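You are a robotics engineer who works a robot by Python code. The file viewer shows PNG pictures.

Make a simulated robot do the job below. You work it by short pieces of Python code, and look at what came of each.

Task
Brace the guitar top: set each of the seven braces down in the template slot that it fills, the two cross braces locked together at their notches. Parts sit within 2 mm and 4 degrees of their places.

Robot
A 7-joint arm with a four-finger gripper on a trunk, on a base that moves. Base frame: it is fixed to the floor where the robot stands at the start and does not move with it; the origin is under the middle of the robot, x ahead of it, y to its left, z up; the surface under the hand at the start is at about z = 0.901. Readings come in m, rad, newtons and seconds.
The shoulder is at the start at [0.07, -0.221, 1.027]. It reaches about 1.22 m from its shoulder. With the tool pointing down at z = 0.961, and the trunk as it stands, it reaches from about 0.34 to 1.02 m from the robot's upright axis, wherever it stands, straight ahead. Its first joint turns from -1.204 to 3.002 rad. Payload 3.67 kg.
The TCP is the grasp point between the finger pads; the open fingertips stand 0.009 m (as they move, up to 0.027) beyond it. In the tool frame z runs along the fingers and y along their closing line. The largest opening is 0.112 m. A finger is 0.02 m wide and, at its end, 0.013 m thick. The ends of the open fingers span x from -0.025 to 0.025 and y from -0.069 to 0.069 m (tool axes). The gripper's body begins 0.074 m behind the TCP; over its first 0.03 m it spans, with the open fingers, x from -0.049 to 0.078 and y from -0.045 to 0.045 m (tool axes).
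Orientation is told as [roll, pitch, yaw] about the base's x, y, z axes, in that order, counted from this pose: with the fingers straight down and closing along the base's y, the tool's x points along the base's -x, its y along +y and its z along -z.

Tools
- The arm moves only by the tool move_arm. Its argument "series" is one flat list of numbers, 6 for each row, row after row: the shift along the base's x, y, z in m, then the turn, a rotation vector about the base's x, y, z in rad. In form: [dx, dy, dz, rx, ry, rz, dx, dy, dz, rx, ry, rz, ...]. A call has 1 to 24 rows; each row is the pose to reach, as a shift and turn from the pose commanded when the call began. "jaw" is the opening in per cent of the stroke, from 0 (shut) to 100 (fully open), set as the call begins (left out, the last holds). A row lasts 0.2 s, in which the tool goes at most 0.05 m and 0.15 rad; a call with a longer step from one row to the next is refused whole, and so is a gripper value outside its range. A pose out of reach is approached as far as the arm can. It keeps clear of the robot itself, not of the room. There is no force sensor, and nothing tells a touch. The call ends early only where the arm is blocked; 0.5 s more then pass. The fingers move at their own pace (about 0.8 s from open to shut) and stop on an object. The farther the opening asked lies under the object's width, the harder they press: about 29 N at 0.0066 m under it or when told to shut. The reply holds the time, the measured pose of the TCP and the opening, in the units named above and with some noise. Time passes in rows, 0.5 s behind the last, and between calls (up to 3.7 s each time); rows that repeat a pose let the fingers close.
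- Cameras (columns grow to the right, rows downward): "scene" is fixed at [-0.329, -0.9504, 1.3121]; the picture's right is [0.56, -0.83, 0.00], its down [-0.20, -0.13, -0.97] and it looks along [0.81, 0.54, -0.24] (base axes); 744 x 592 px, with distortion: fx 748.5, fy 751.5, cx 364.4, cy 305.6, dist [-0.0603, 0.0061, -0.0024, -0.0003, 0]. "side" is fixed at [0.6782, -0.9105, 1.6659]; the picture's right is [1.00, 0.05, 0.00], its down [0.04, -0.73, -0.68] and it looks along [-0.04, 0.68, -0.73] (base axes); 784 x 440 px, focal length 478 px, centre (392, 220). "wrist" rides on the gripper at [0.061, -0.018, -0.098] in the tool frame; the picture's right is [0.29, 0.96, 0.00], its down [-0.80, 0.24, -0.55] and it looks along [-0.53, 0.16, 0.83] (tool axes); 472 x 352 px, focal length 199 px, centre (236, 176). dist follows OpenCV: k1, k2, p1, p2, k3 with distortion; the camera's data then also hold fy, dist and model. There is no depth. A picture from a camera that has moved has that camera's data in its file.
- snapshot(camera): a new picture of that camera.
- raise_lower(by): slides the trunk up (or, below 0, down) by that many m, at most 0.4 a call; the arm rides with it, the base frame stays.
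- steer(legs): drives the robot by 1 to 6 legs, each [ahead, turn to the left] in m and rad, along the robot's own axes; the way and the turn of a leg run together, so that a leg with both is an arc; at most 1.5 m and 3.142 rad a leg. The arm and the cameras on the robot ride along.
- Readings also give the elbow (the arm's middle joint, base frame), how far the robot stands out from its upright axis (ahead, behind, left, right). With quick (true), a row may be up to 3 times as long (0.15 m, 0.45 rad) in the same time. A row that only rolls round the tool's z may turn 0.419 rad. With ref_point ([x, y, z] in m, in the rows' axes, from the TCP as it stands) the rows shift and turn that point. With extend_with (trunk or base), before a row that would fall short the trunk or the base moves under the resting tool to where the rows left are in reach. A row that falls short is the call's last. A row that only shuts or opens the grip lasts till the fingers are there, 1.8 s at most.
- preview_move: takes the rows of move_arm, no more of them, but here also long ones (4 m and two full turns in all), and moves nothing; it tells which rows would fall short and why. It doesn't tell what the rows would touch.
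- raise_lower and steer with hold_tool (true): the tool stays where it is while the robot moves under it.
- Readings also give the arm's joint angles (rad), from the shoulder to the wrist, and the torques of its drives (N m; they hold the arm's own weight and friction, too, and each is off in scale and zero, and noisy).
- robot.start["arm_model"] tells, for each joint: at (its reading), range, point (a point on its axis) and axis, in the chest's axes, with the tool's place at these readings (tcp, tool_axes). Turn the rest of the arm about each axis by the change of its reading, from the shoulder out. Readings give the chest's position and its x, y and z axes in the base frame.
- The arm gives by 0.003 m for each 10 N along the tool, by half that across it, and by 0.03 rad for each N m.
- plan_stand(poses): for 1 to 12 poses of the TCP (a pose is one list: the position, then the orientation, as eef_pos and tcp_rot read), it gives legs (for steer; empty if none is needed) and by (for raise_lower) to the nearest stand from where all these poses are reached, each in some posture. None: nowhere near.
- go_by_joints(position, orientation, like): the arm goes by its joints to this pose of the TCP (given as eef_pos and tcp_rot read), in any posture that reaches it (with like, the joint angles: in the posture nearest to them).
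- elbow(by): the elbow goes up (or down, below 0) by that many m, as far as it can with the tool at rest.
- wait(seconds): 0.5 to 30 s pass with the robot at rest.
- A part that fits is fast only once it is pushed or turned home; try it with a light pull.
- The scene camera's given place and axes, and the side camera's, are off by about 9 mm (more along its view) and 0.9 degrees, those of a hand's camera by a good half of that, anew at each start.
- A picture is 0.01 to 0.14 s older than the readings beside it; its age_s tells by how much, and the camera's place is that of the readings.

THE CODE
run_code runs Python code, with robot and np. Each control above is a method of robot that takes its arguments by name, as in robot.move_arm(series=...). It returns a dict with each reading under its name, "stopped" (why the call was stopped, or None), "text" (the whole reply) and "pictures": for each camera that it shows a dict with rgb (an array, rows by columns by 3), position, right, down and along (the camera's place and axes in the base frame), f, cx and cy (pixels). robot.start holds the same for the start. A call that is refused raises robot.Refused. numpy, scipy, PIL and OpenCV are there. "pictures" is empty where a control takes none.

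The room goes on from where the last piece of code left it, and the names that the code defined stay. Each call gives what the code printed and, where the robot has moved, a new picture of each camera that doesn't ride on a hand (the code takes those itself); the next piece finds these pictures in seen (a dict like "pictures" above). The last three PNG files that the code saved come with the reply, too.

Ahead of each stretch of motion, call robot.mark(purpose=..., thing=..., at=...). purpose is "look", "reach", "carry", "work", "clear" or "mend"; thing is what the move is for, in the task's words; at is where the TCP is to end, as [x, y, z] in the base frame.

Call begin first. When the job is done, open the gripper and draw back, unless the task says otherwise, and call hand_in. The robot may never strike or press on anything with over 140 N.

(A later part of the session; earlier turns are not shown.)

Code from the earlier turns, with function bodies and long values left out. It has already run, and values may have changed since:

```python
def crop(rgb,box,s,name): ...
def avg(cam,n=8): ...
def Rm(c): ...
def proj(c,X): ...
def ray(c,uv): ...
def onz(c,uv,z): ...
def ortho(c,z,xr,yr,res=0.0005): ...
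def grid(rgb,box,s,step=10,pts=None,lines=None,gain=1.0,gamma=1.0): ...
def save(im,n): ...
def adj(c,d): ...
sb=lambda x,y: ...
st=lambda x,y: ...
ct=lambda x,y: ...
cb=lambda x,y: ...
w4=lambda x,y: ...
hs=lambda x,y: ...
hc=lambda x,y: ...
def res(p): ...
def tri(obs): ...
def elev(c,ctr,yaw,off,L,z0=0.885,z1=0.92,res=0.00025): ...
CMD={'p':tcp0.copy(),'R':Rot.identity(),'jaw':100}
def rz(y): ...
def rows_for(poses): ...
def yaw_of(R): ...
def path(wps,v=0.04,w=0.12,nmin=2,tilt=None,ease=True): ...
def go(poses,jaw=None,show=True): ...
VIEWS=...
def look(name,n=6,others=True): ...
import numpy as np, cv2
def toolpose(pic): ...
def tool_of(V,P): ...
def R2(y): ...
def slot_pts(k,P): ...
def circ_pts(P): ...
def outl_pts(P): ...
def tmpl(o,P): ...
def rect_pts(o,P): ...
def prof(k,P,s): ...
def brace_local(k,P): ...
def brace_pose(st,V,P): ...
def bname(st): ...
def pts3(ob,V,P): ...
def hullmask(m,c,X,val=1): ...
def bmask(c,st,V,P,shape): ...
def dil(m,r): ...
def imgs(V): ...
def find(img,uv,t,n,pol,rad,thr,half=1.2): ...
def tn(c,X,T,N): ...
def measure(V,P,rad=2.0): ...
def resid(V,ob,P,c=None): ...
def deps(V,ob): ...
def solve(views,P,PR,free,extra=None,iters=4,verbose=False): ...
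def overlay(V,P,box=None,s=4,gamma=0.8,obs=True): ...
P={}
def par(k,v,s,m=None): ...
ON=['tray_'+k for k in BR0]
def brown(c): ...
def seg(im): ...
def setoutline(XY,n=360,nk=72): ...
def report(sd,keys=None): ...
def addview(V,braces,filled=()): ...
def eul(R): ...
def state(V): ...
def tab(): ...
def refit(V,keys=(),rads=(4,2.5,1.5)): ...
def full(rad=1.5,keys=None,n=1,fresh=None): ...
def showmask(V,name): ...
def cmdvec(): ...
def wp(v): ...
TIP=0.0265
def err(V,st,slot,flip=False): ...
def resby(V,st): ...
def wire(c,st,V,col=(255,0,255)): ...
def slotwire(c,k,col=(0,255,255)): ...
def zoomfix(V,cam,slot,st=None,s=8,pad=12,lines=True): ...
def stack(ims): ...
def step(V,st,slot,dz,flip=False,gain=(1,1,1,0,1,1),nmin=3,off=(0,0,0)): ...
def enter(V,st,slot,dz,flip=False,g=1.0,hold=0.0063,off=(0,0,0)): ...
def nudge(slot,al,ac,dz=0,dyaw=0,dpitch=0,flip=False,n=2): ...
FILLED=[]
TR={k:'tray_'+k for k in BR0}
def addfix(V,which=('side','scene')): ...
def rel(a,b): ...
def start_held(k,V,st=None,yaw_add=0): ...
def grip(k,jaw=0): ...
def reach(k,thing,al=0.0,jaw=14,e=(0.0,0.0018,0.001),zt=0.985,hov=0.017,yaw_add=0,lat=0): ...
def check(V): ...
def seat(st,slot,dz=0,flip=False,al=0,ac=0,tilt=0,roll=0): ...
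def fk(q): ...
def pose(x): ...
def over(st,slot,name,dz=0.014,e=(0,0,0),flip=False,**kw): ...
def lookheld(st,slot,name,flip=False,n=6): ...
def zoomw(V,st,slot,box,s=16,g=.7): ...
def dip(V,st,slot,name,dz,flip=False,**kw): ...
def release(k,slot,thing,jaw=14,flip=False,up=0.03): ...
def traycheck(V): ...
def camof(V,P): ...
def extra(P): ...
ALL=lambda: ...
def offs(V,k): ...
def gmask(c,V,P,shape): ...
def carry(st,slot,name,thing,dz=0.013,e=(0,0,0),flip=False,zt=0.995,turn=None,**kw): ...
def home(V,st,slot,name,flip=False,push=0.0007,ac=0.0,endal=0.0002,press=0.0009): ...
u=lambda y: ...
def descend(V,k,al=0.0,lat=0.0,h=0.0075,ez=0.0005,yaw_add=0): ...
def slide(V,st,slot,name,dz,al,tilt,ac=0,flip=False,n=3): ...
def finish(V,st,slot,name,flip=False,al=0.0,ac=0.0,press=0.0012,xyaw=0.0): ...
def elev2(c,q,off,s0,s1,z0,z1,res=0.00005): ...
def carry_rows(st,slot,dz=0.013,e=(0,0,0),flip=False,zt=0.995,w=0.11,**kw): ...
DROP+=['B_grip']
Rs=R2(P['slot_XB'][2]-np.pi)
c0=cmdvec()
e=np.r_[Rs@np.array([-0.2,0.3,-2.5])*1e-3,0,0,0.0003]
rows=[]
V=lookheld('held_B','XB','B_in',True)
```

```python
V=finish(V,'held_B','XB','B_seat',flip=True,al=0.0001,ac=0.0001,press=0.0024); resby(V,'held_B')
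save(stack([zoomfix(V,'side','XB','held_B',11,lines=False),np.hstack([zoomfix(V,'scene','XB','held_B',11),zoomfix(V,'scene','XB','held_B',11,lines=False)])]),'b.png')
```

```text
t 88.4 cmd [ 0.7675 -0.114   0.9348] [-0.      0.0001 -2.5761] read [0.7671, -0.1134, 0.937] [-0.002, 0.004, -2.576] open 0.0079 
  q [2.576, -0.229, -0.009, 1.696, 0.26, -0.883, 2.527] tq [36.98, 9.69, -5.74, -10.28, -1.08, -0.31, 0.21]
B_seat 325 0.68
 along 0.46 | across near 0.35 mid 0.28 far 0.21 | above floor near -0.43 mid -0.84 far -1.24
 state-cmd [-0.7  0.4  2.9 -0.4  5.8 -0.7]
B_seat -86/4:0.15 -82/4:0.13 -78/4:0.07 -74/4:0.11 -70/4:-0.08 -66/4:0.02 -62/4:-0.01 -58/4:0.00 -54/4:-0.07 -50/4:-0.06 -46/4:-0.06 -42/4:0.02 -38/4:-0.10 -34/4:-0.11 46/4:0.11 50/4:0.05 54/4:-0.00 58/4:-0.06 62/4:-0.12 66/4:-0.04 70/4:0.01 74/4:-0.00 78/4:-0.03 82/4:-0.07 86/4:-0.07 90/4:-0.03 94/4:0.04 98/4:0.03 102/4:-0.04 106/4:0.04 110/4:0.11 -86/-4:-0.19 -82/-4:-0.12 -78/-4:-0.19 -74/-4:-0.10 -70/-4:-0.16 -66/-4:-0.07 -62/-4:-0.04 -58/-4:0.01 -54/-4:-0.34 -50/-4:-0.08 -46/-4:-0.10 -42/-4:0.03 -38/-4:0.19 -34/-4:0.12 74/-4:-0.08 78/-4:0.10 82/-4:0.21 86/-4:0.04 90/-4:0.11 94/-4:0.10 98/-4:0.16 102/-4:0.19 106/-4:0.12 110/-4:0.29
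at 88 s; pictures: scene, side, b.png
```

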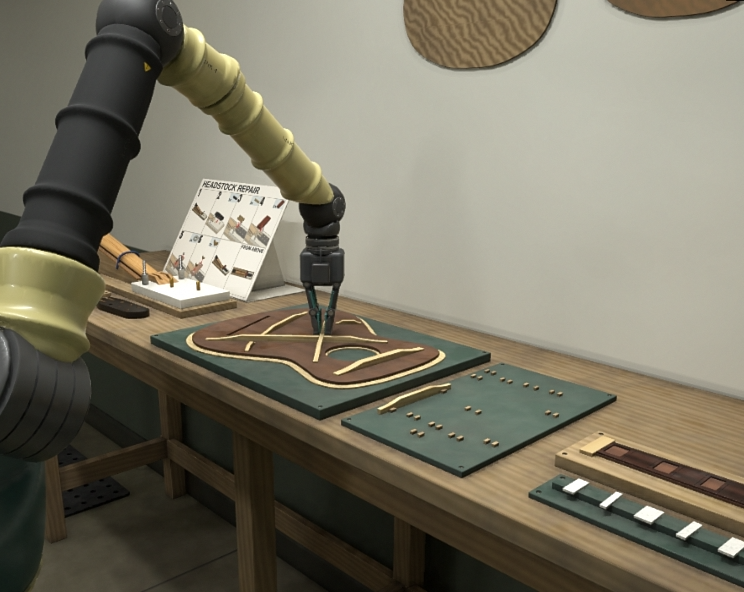

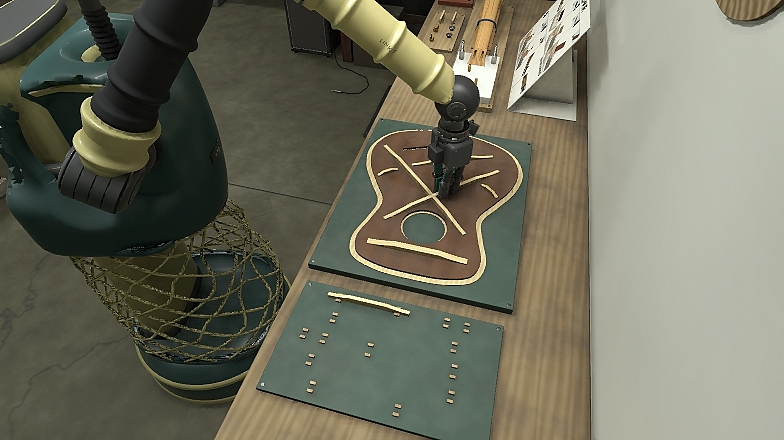

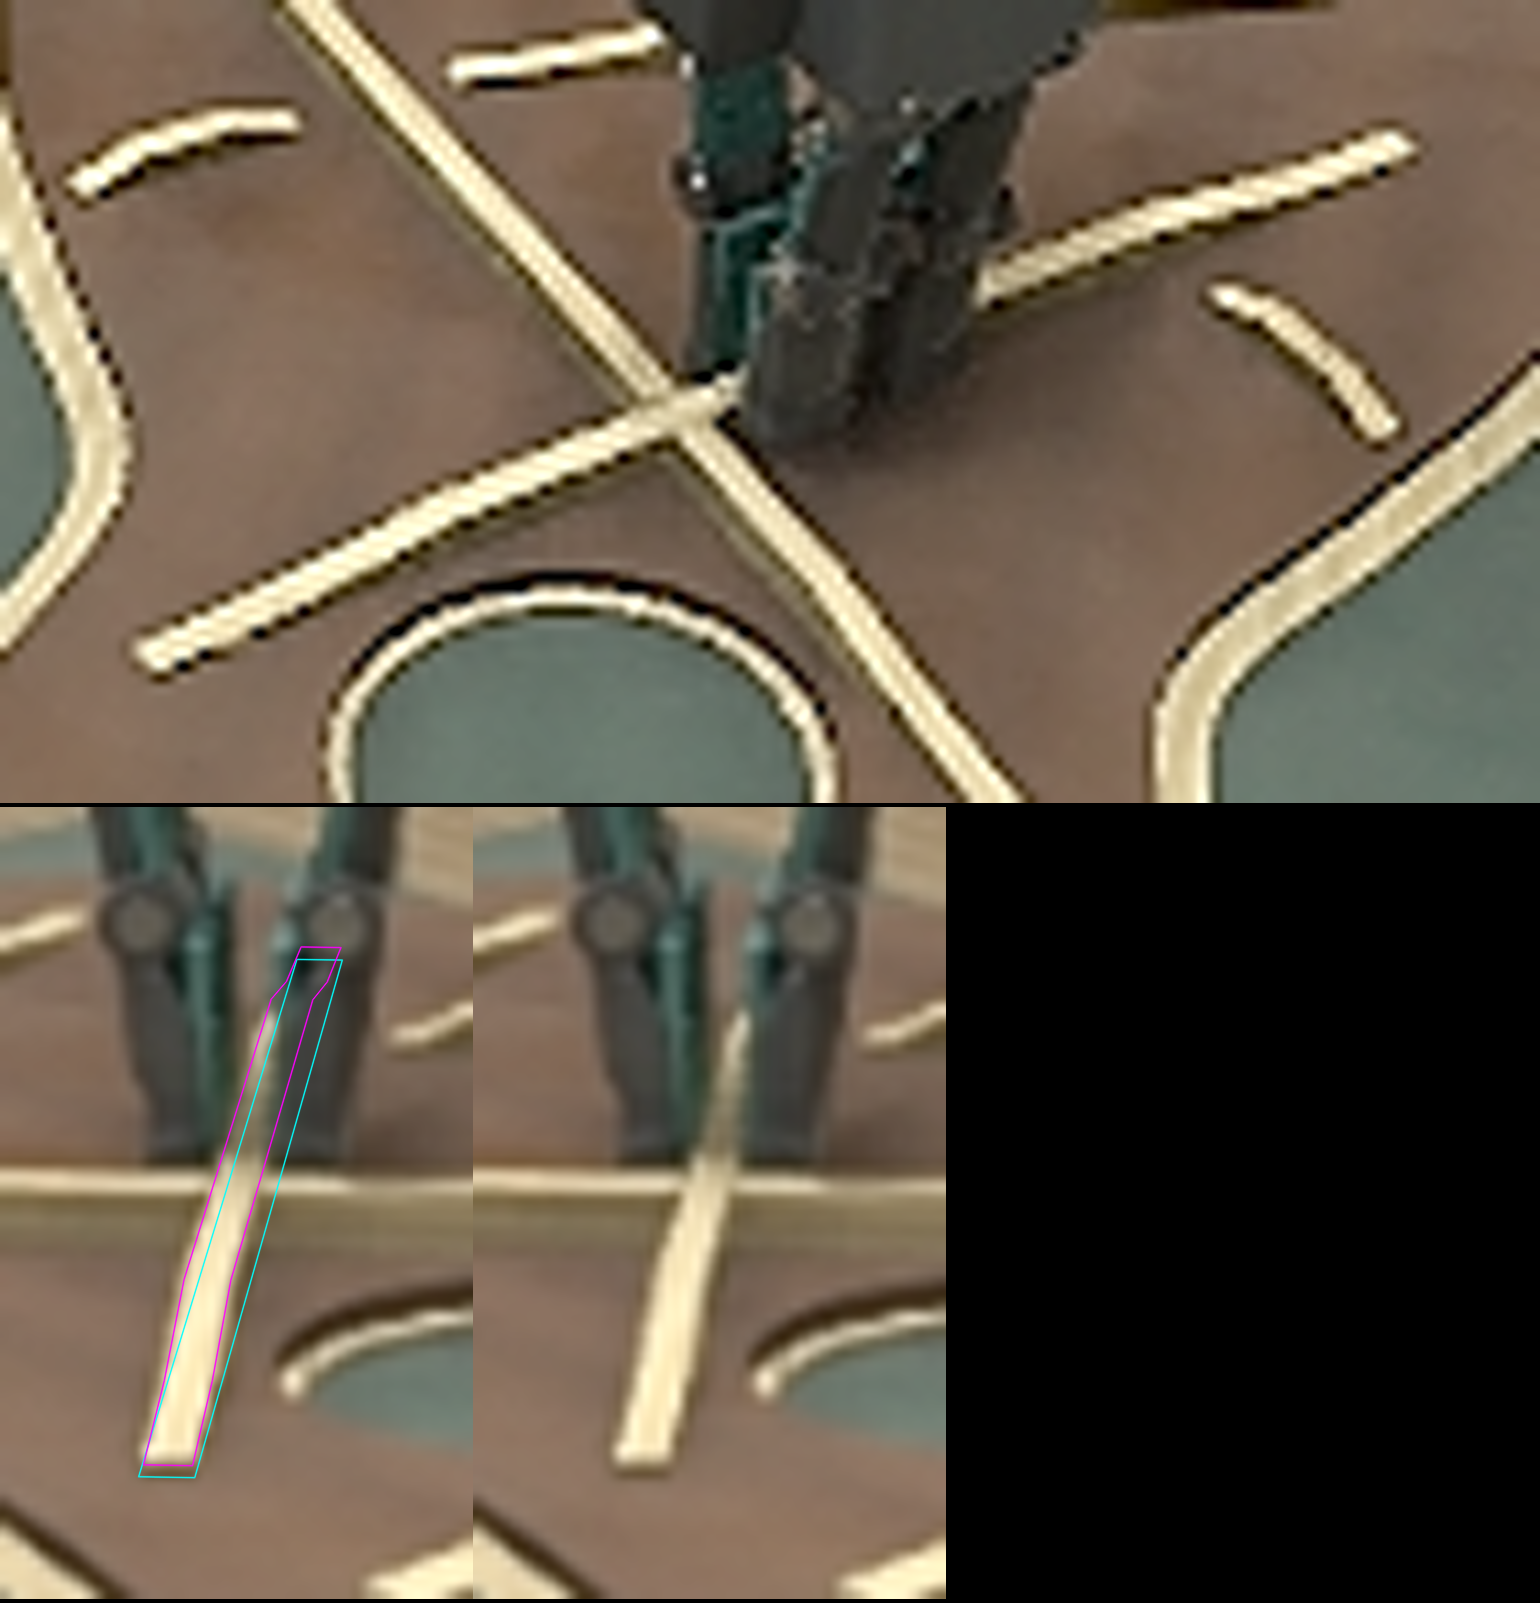

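```python
V=release('B','XB','cross brace with the lower notch',jaw=14,flip=True)
save(overlay(V,P),'a.png')
F=traycheck(V)
def reach(k,thing,al=0.0,jaw=14,e=(0.0,0.0018,0.001),zt=0.985,hov=0.017,yaw_add=0,lat=0,w=0.125):
    q=P[TR[k]]; ctr=np.r_[q[:2],0]+R2(q[2])@[al,lat,0]; zg=P['z'][3]+0.0075+TIP
    robot.mark(purpose='reach',thing=thing,at=[float(ctr[0]),float(ctr[1]),float(zg)])
    T=np.array([ctr[0]-e[0],ctr[1]-e[1],zg+hov-e[2],0,0,q[2]+yaw_add]); c0=cmdvec(); b=(c0+T)/2; b[2]=max(zt,c0[2]); a=T.copy(); a[2]+=0.022; a[:2]+=(c0[:2]-T[:2])*0.02; s=T.copy(); s[2]+=0.008
    ps=path([wp(b),wp(a),wp(s)],v=0.042,w=w)
    ps+=[(T[:3]+[0,0,h],rz(T[5])) for h in(0.004,0.0)]
    print(len(ps),robot.preview_move(series=rows_for(ps[:24]))['text'])
    r=go(ps,jaw=jaw)
    V=look(k+'_hov'); addview(V,ON,FILLED); refit(V); print('state-cmd',state(V)-cmdvec()); check(V); return V
n1=sum(len(o['i']) for o in F['obs'] if o['o']==TR['M'])
if n1>95:
    V=reach('M','shorter tone bar',e=(0,.001,.0005),w=0.14)
    DROP+=['B_low','B_eng','B_in','B_seat']
    sd=full(fresh=VIEWS[-2:]); report(sd,['z','tray_M','sh_M','set_B','slot_M']); offs(V,'M')
    save(overlay(V,P),'b.png')
```

```text
t 90.5 cmd [ 0.7675 -0.114   0.9648] [-0.      0.0001 -2.5761] read [0.7679, -0.1125, 0.9665] [-0.002, 0.004, -2.576] open 0.0158 
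  q [2.608, -0.23, -0.014, 1.679, 0.26, -0.934, 2.527] tq [38.5, 10.35, -4.16, -13.7, -0.41, 0.2, 0.21]
B_off 449 0.6
B_off 449 0.54
 along 0.70 | across near 0.21 mid 0.20 far 0.18 | above floor near -0.53 mid -0.64 far -0.74
{'tray_M': 123, 'set_W': 110, 'set_s2': 4, 'set_s1': 22, 'set_L': 4, 'set_A': 154, 'set_B': 107}
22 every row is in reach
t 95.3 cmd [ 0.6127 -0.4125  0.9402] [ 0.      0.     -0.2194] read [0.6123, -0.4108, 0.9402] [0.002, 0.0, -0.221] open 0.0158 
  q [2.857, 0.634, 0.028, 2.033, -0.784, -0.949, 0.576] tq [26.17, -18.43, 11.58, -10.32, -0.33, 0.35, 0.19]
M_hov 278 0.82
state-cmd [-0.0006  0.0015  0.001   0.0022  0.0001  0.0002]
{'tray_M': 58, 'set_W': 52, 'set_s2': 0, 'set_s1': 2, 'set_L': 0, 'set_A': 19, 'set_B': 30}
[('start', 1278, 0.63), ('W_way', 1132, 0.66), ('W_hov', 533, 0.5), ('W_down', 458, 0.54), ('W_over', 614, 0.65), ('W_off', 739, 0.5), ('s2_hov', 593, 0.47), ('s2_down', 518, 0.65), ('s2_way', 431, 0.63), ('s2_over', 319, 0.58), ('s2_off', 389, 0.52), ('s1_hov', 451, 0.54), ('s1_down', 408, 0.57), ('s1_way', 571, 0.68), ('s1_over', 354, 0.71), ('s1_off', 404, 0.66), ('L_hov', 359, 0.65), ('L_down', 302, 0.66), ('L_over', 332, 0.46), ('L_off', 381, 0.62), ('A_hov', 342, 0.52), ('A_down', 263, 0.6), ('A_over', 441, 0.6), ('A_off', 544, 0.59), ('B_hov', 370, 0.54), ('B_down', 304, 0.51), ('B_over', 406, 0.67), ('B_off', 449, 0.5), ('M_hov', 278, 0.75), ('side0', 1419, 0.18), ('scene0', 1494, 0.31), ('side_s2_hov', 679, 0.19), ('scene_s2_hov', 1272, 0.3)]
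z [0.9066 0.9013 0.8976 0.8897] +- [0.29 0.29 0.3  0.29]
tray_M [ 0.6127 -0.4115 -0.2193] +- [0.21 0.2  0.71]
sh_M [0.1609 0.0067 0.0151 0.0085 0.0445] +- [0.17 0.03 0.06 0.07 0.19]
set_B [ 0.7629 -0.116  -2.5756 -0.0008  0.0013 -0.0001] +- [0.59 0.47 0.79 0.21 7.98 2.14]
slot_M [0.7439 0.0568 0.1946 0.1621 0.0078] +- [1.03 0.31 0.99 0.34 0.03]
hand from brace [-0.75  0.28 25.09]
at 95 s; pictures: scene, side, a.png, b.png
```

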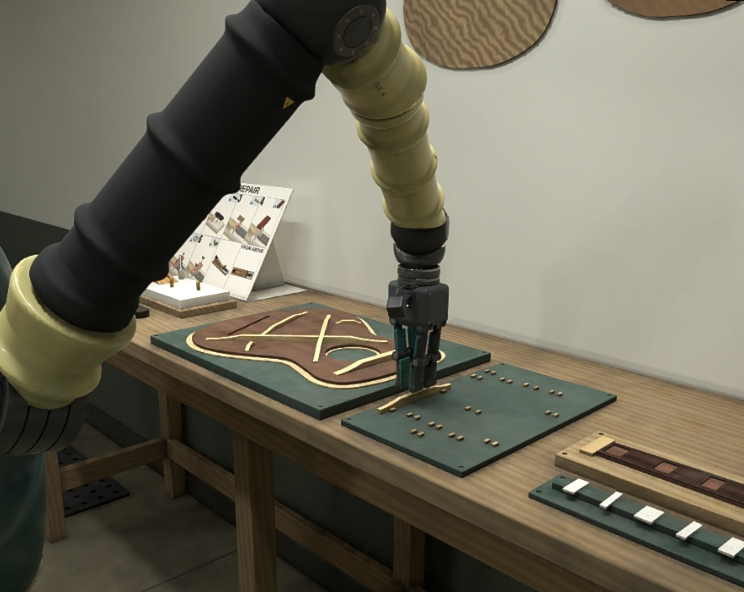

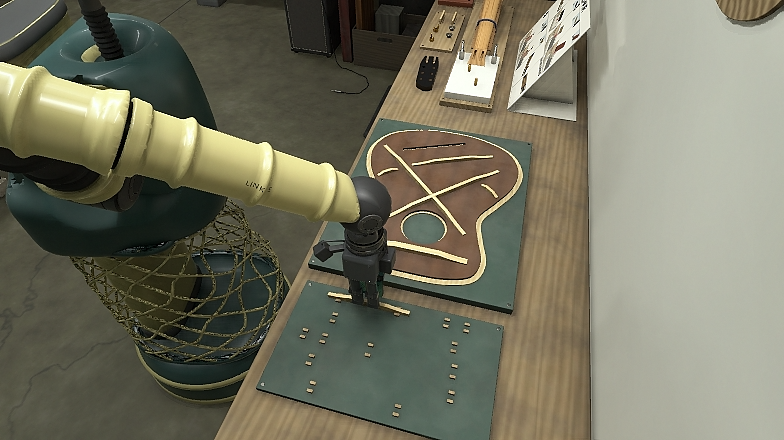

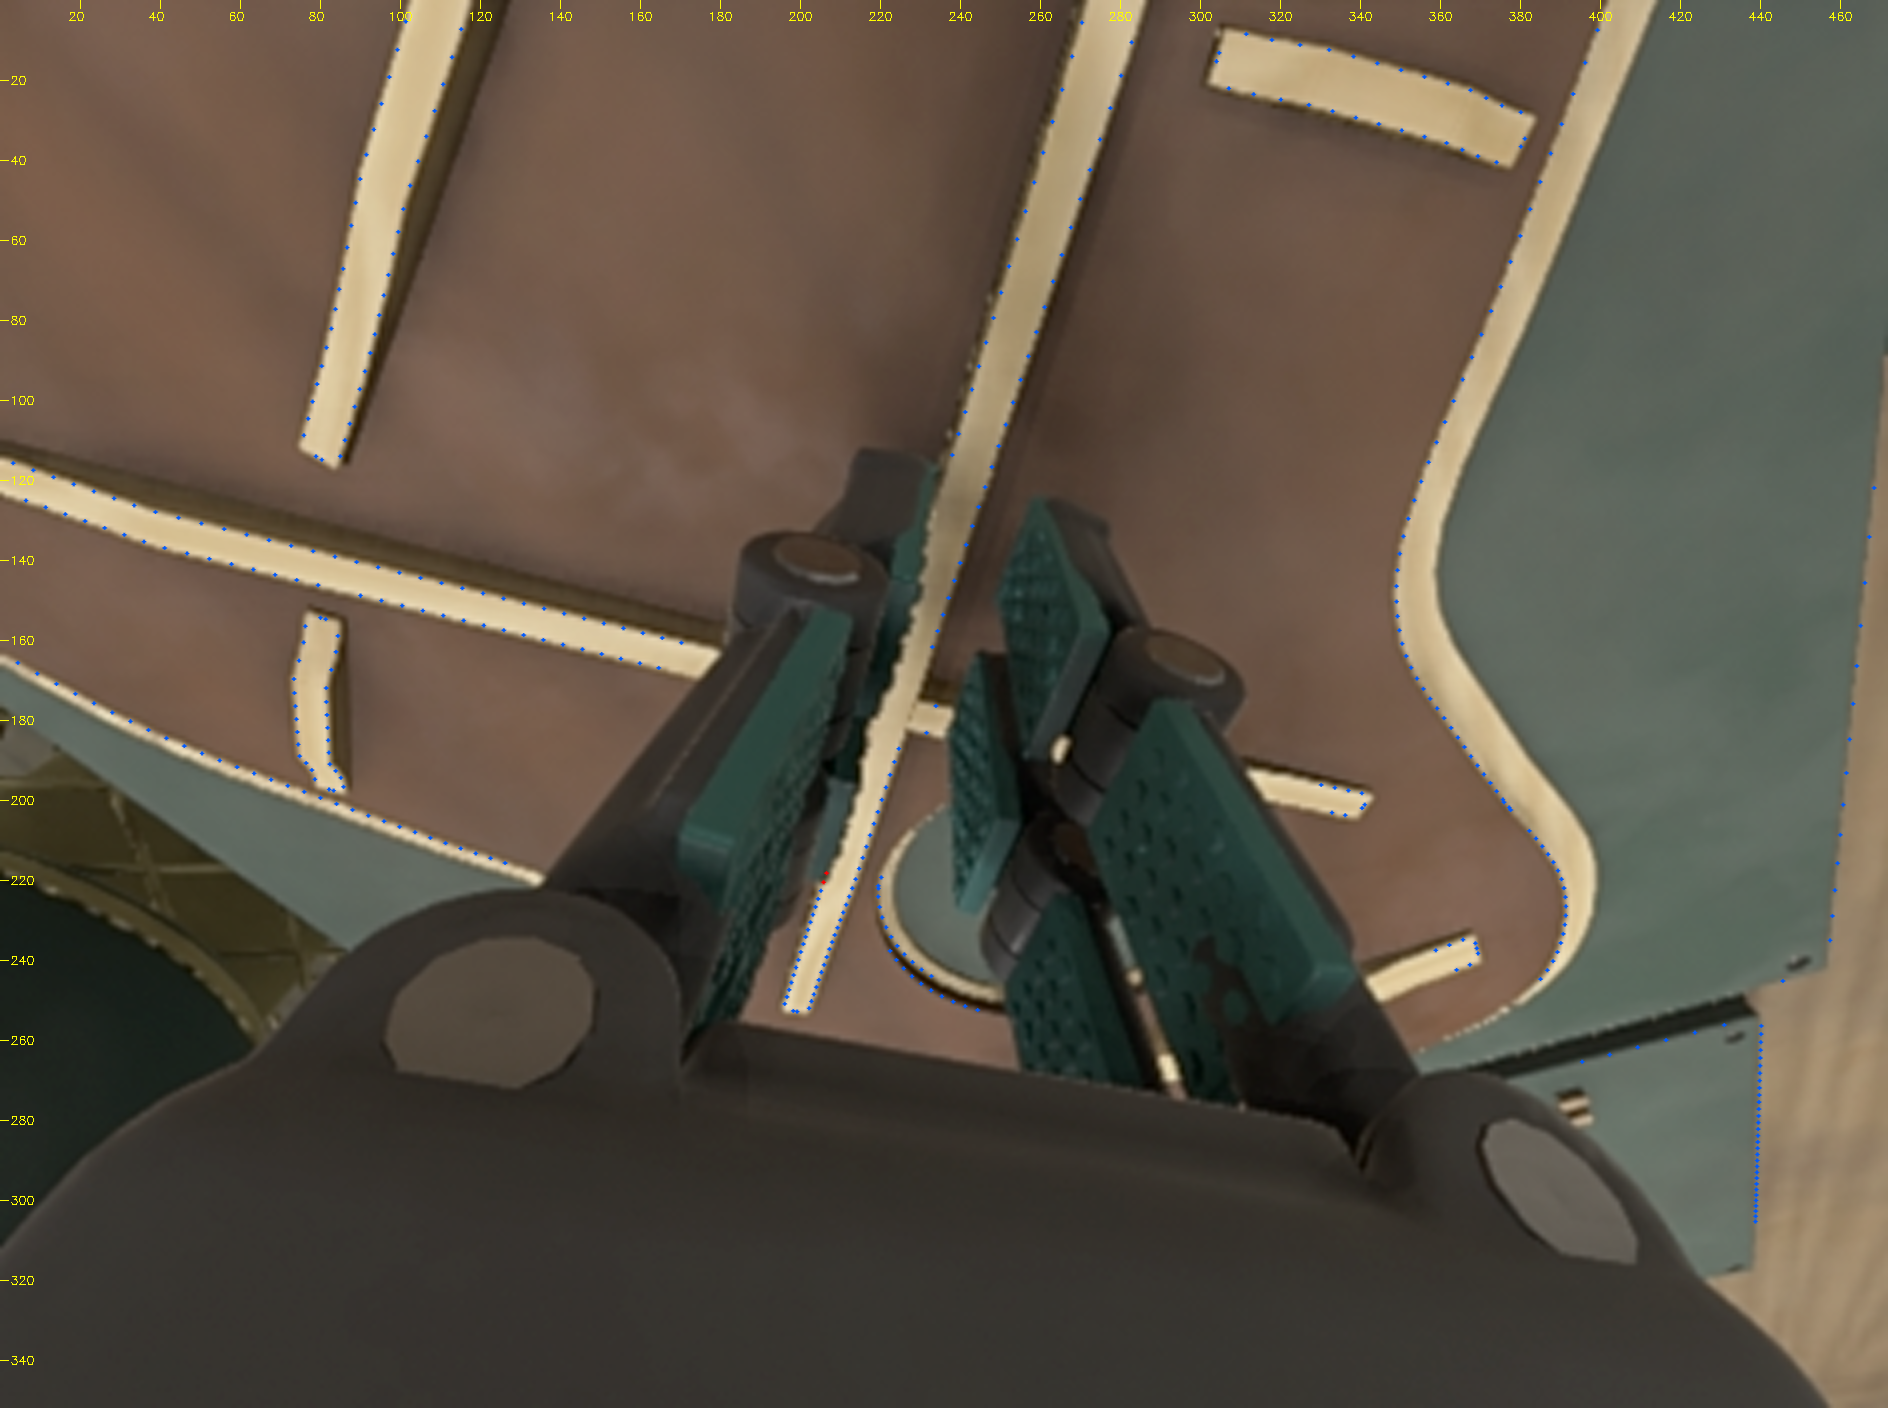

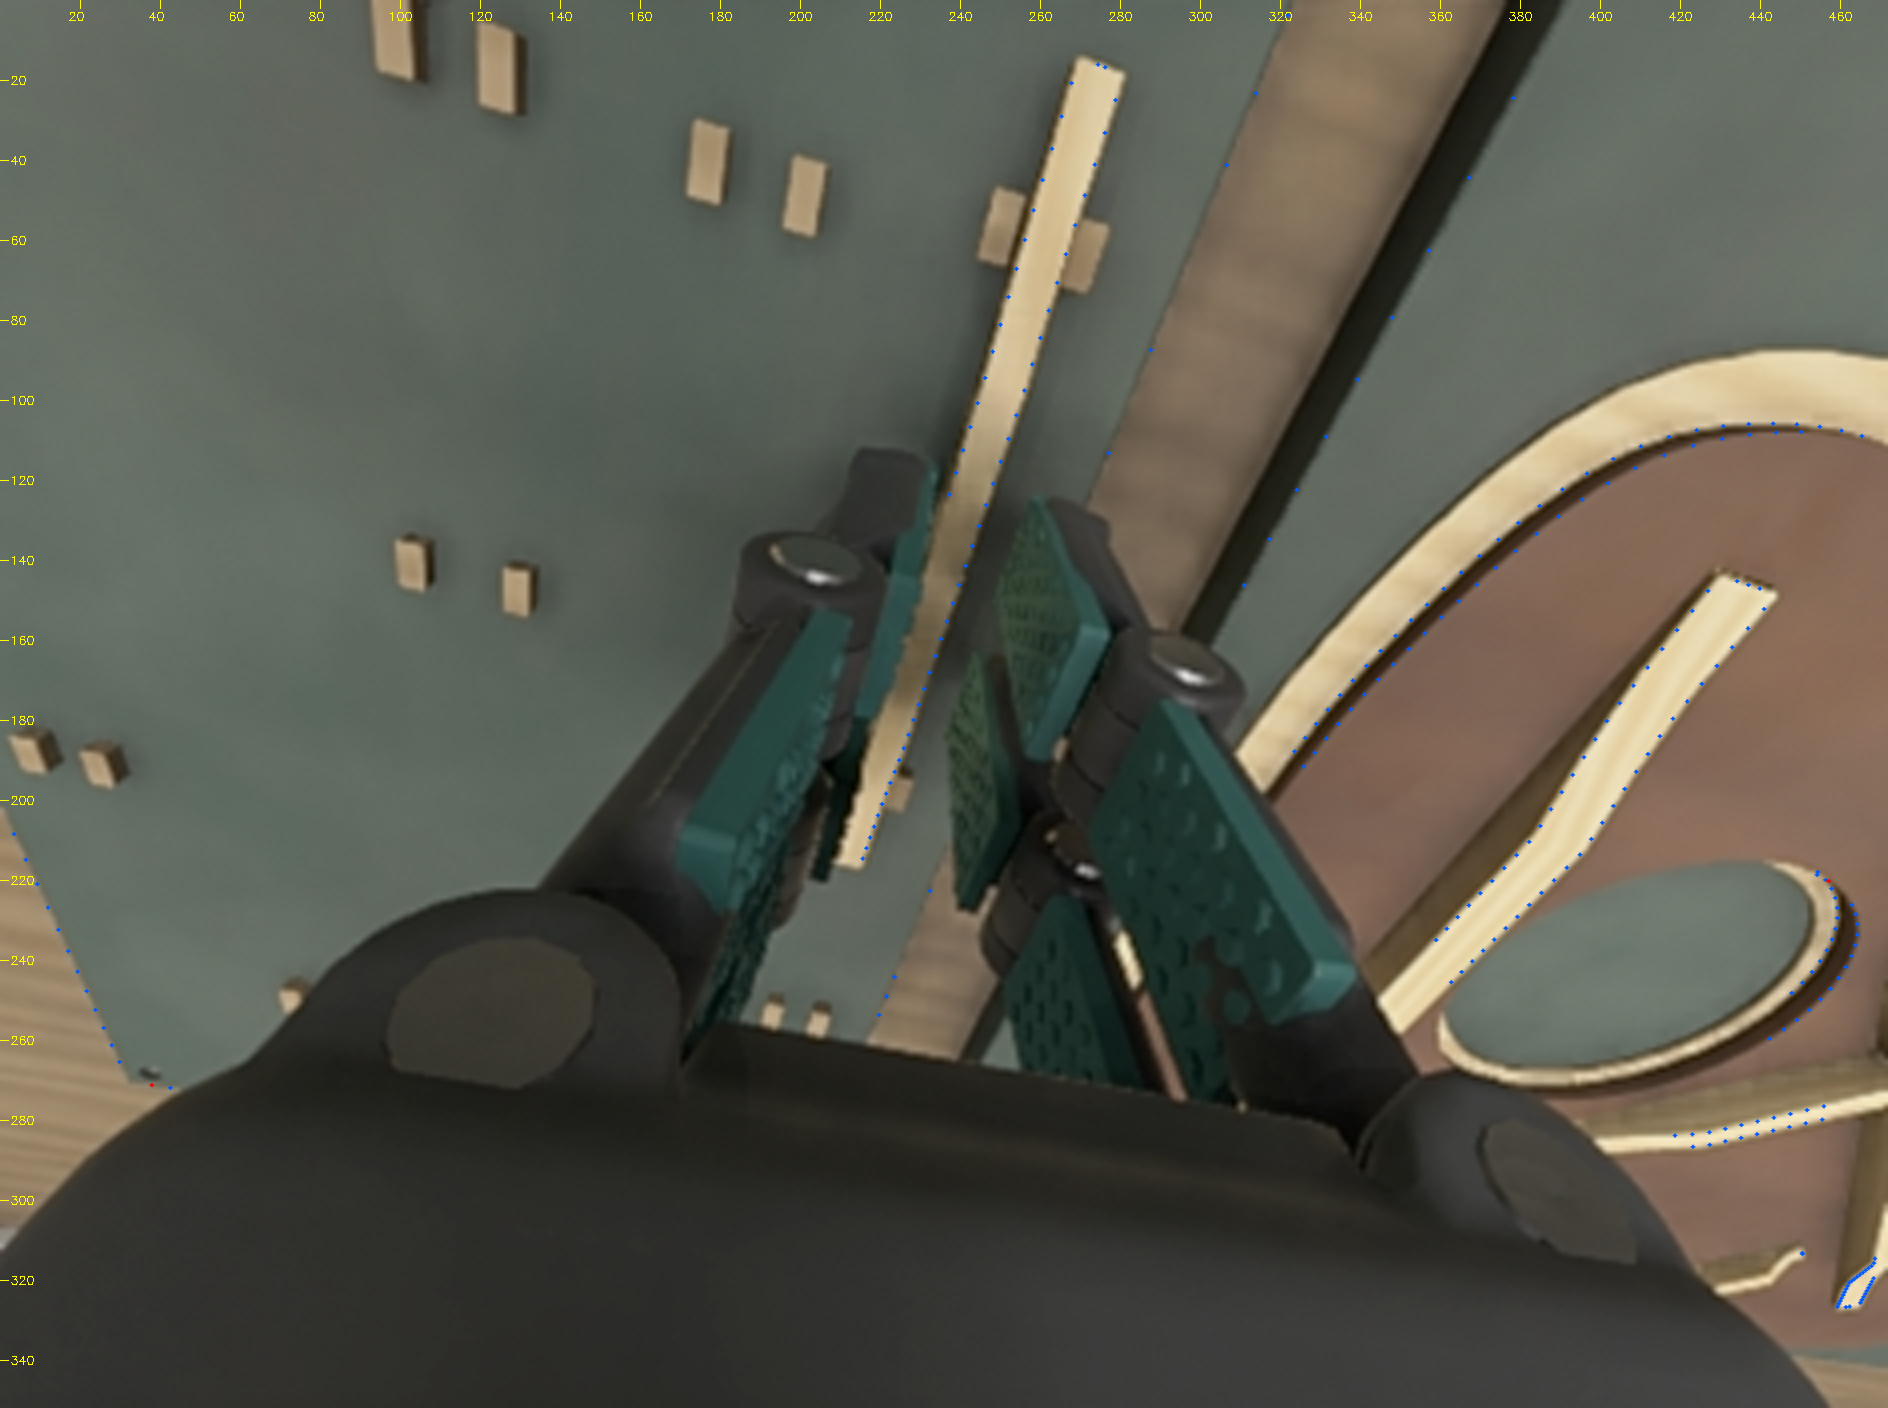

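```python
V=descend(V,'M',lat=-0.0004,h=0.008,ez=0.0005)
o=offs(V,'M')
print(o)
print(CMD)
```

```text
step [  0.6  -0.8 -17.6   0.    0.    0.1]
t 96.5 cmd [ 0.6133 -0.4133  0.9226] [ 0.      0.     -0.2193] read [0.6126, -0.4112, 0.923] [0.002, 0.0, -0.221] open 0.0158 
  q [2.834, 0.637, 0.023, 2.04, -0.803, -0.92, 0.586] tq [28.36, -18.47, 11.41, -9.66, -0.45, 0.26, 0.25]
M_down 212 0.61
off target (along,across,z,roll,pitch,yaw) [ 0.27 -0.24  0.    2.49  1.22 -0.83]
hand from brace [ 0.27 -0.64  7.5 ]
[ 0.0003 -0.0006  0.0075]
{'p': array([ 0.6133, -0.4133,  0.9226]), 'R': Rotation.from_matrix(array([[ 0.976 ,  0.2176,  0.    ],
                            [-0.2176,  0.976 , -0.    ],
                            [-0.    ,  0.    ,  1.    ]])), 'jaw': 100}
at 96 s; pictures: scene, side
```

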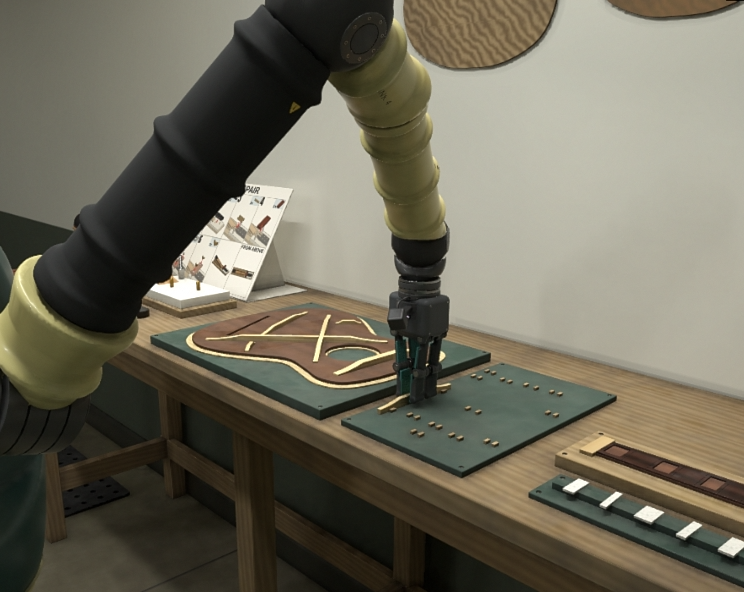

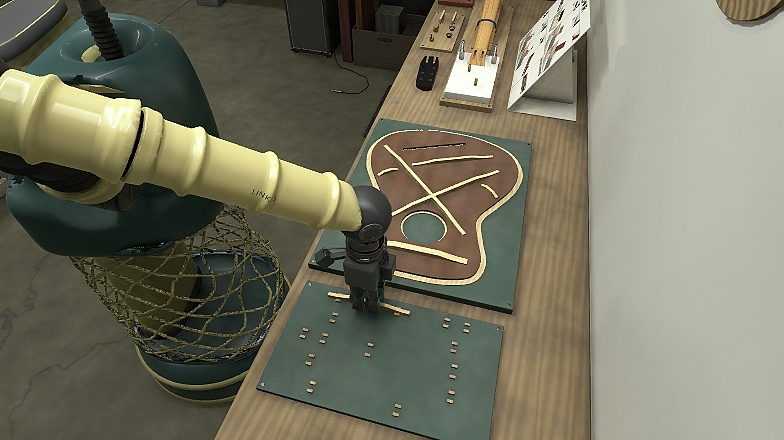

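```python
V=grip('M',jaw=1)
```

```text
t 97.0 cmd [ 0.6133 -0.4133  0.9226] [ 0.      0.     -0.2193] read [0.6123, -0.4113, 0.9235] [0.004, 0.0, -0.221] open 0.0072 
  q [2.834, 0.637, 0.023, 2.04, -0.801, -0.92, 0.585] tq [27.4, -17.6, 11.0, -9.52, -0.51, 0.31, 0.25]
M_grip 153 0.64
as it lay [-0.0001  0.0007  0.0346 -0.0029 -0.001   0.0009]
M_grip 186 0.58
held_M [-0.0002  0.0001  0.0345 -0.0004 -0.0015  0.0002] +- [0.08 0.11 0.2  6.87 1.88 1.1 ]
at 97 s; pictures: scene, side
```

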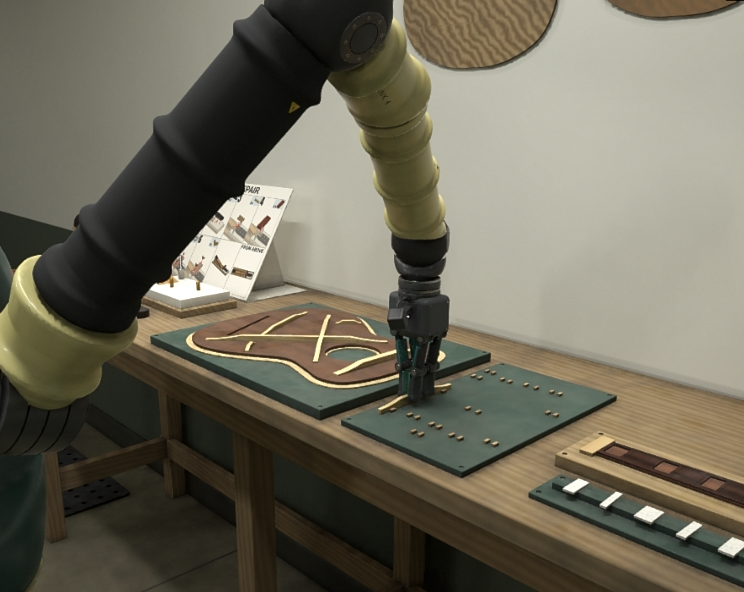

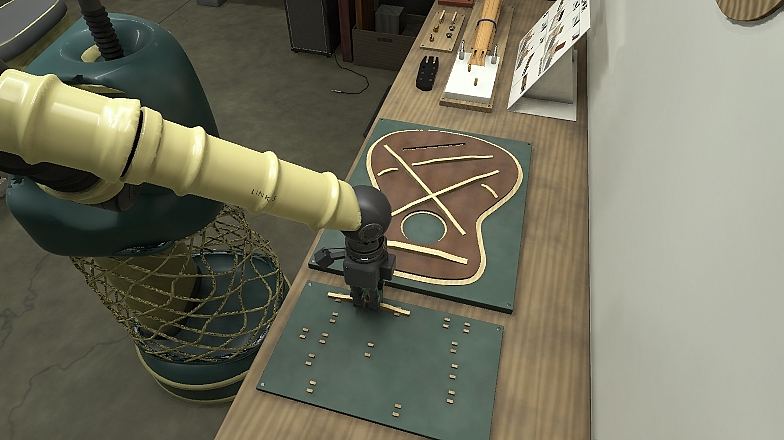

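```python
V=carry('held_M','M','M_over','shorter tone bar',e=(-.0007,-.001,.0005),al=-.0012,tilt=0.017)
DROP+=['M_grip']
sd=full(fresh=VIEWS[-2:],rad=2); sd=full(fresh=VIEWS[-1:]); report(sd,['slot_M','held_M']); err(V,'held_M','M')
save(overlay(V,P),'a.png')
```

```text
18 rows; every row is in reach
t 101.1 cmd [0.7439 0.0575 0.9482] [-0.      0.0185  0.1944] read [0.7411, 0.0591, 0.9487] [0.0, 0.019, 0.197] open 0.0072 
  q [2.416, 0.059, 0.651, 1.611, -0.529, -1.026, 0.593] tq [40.76, 8.62, 9.35, -12.73, -0.3, 0.16, 0.2]
M_over 208 0.82
 along -2.56 | across near 0.81 mid 1.14 far 1.46 | above floor near 13.54 mid 12.10 far 10.66
 state-cmd [-2.2 -0.2 -0.4  2.8  1.   4. ]
[('start', 1278, 0.62), ('W_way', 1132, 0.66), ('W_hov', 533, 0.51), ('W_down', 458, 0.54), ('W_over', 614, 0.65), ('W_off', 739, 0.5), ('s2_hov', 593, 0.47), ('s2_down', 518, 0.66), ('s2_way', 431, 0.63), ('s2_over', 319, 0.57), ('s2_off', 389, 0.51), ('s1_hov', 451, 0.54), ('s1_down', 408, 0.58), ('s1_way', 571, 0.68), ('s1_over', 354, 0.71), ('s1_off', 404, 0.66), ('L_hov', 359, 0.64), ('L_down', 302, 0.68), ('L_over', 332, 0.46), ('L_off', 381, 0.62), ('A_hov', 342, 0.52), ('A_down', 263, 0.61), ('A_over', 441, 0.6), ('A_off', 544, 0.58), ('B_hov', 370, 0.53), ('B_down', 304, 0.51), ('B_over', 406, 0.68), ('B_off', 449, 0.5), ('M_hov', 278, 0.72), ('M_down', 212, 0.56), ('M_over', 208, 0.74), ('side0', 1419, 0.18), ('scene0', 1494, 0.31), ('side_s2_hov', 679, 0.19), ('scene_s2_hov', 1272, 0.3)]
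[('start', 1278, 0.62), ('W_way', 1132, 0.66), ('W_hov', 533, 0.51), ('W_down', 458, 0.54), ('W_over', 614, 0.65), ('W_off', 739, 0.5), ('s2_hov', 593, 0.47), ('s2_down', 518, 0.66), ('s2_way', 431, 0.63), ('s2_over', 319, 0.58), ('s2_off', 389, 0.51), ('s1_hov', 451, 0.54), ('s1_down', 408, 0.58), ('s1_way', 571, 0.68), ('s1_over', 354, 0.71), ('s1_off', 404, 0.66), ('L_hov', 359, 0.65), ('L_down', 302, 0.68), ('L_over', 332, 0.46), ('L_off', 381, 0.62), ('A_hov', 342, 0.52), ('A_down', 263, 0.61), ('A_over', 441, 0.6), ('A_off', 544, 0.59), ('B_hov', 370, 0.52), ('B_down', 304, 0.52), ('B_over', 406, 0.68), ('B_off', 449, 0.5), ('M_hov', 278, 0.71), ('M_down', 212, 0.56), ('M_over', 208, 0.74), ('side0', 1419, 0.18), ('scene0', 1494, 0.31), ('side_s2_hov', 679, 0.19), ('scene_s2_hov', 1272, 0.3)]
slot_M [0.7439 0.0569 0.1946 0.1622 0.0078] +- [1.03 0.31 0.96 0.33 0.03]
held_M [-0.0003  0.0001  0.0345 -0.0011 -0.0014 -0.0003] +- [0.16 0.17 0.23 6.9  1.9  1.27]
 along -2.58 | across near 0.98 mid 1.24 far 1.50 | above floor near 13.55 mid 12.05 far 10.56
at 101 s; pictures: scene, side, a.png
```

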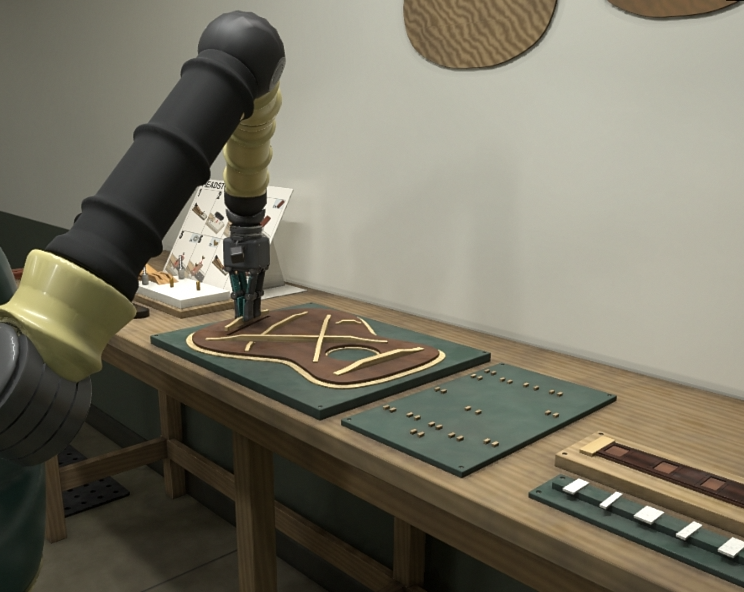

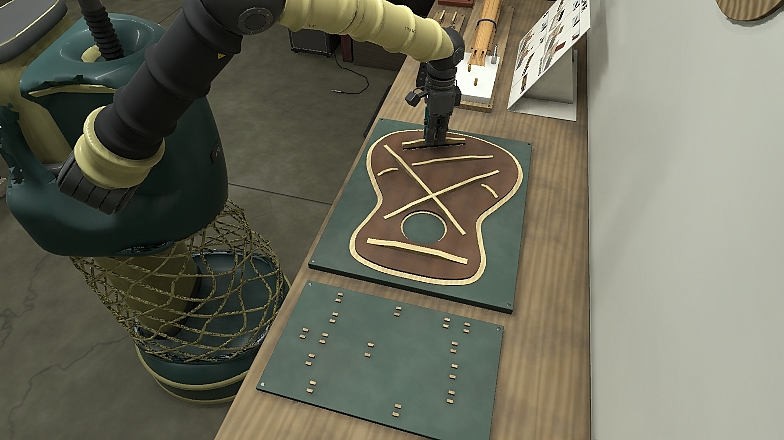

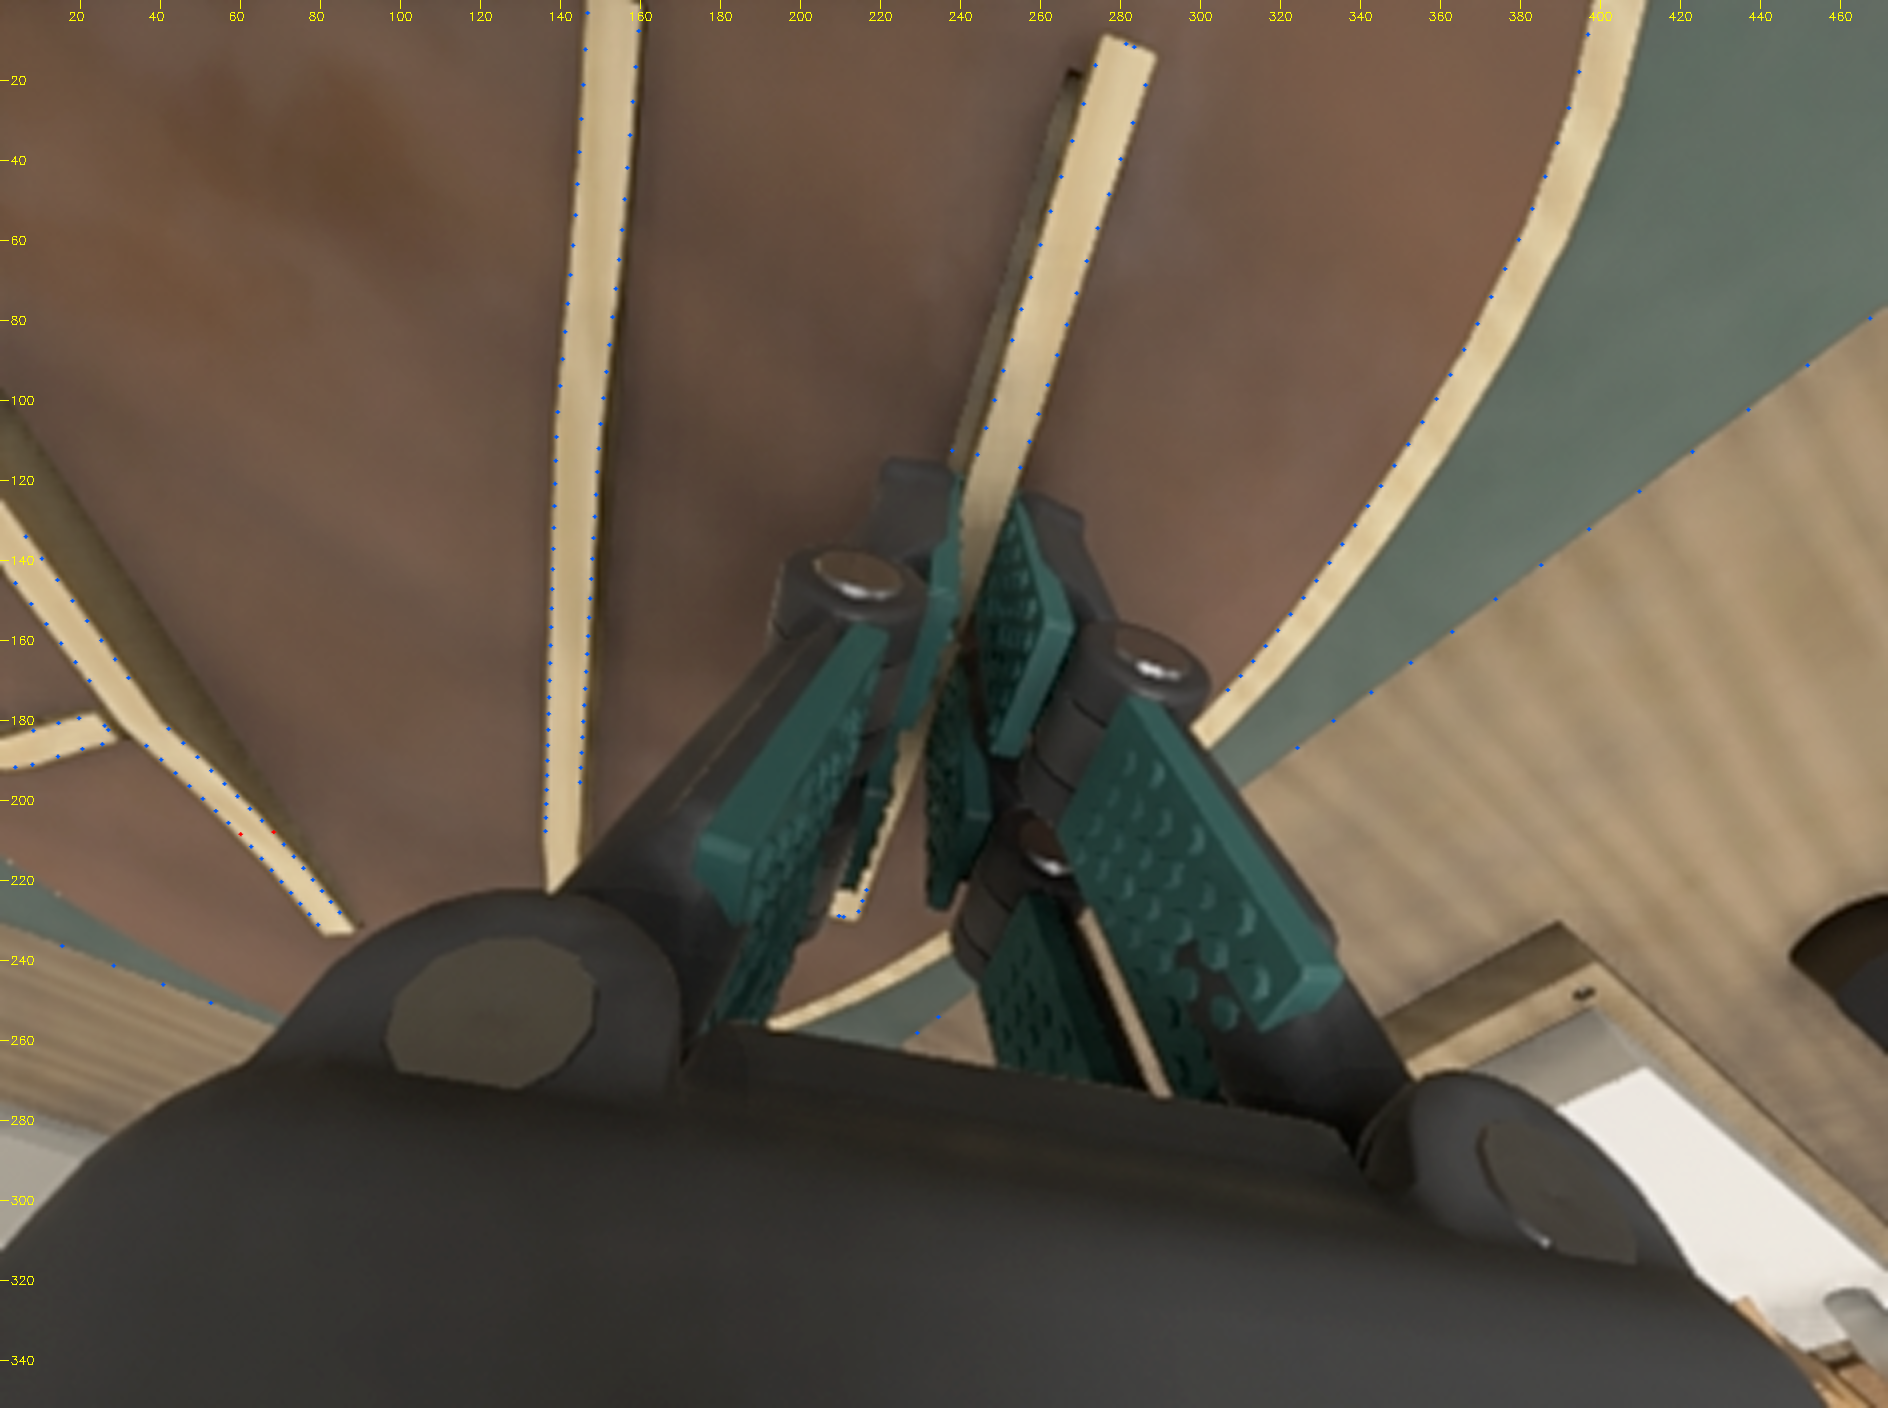

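```python
save(zoomw(V,'held_M','M',(245,0,305,60)),'a.png')
save(stack([zoomfix(V,'side','M','held_M',14),zoomfix(V,'scene','M','held_M',14)]),'b.png')
```

```text
at 101 s; pictures: a.png, b.png
```

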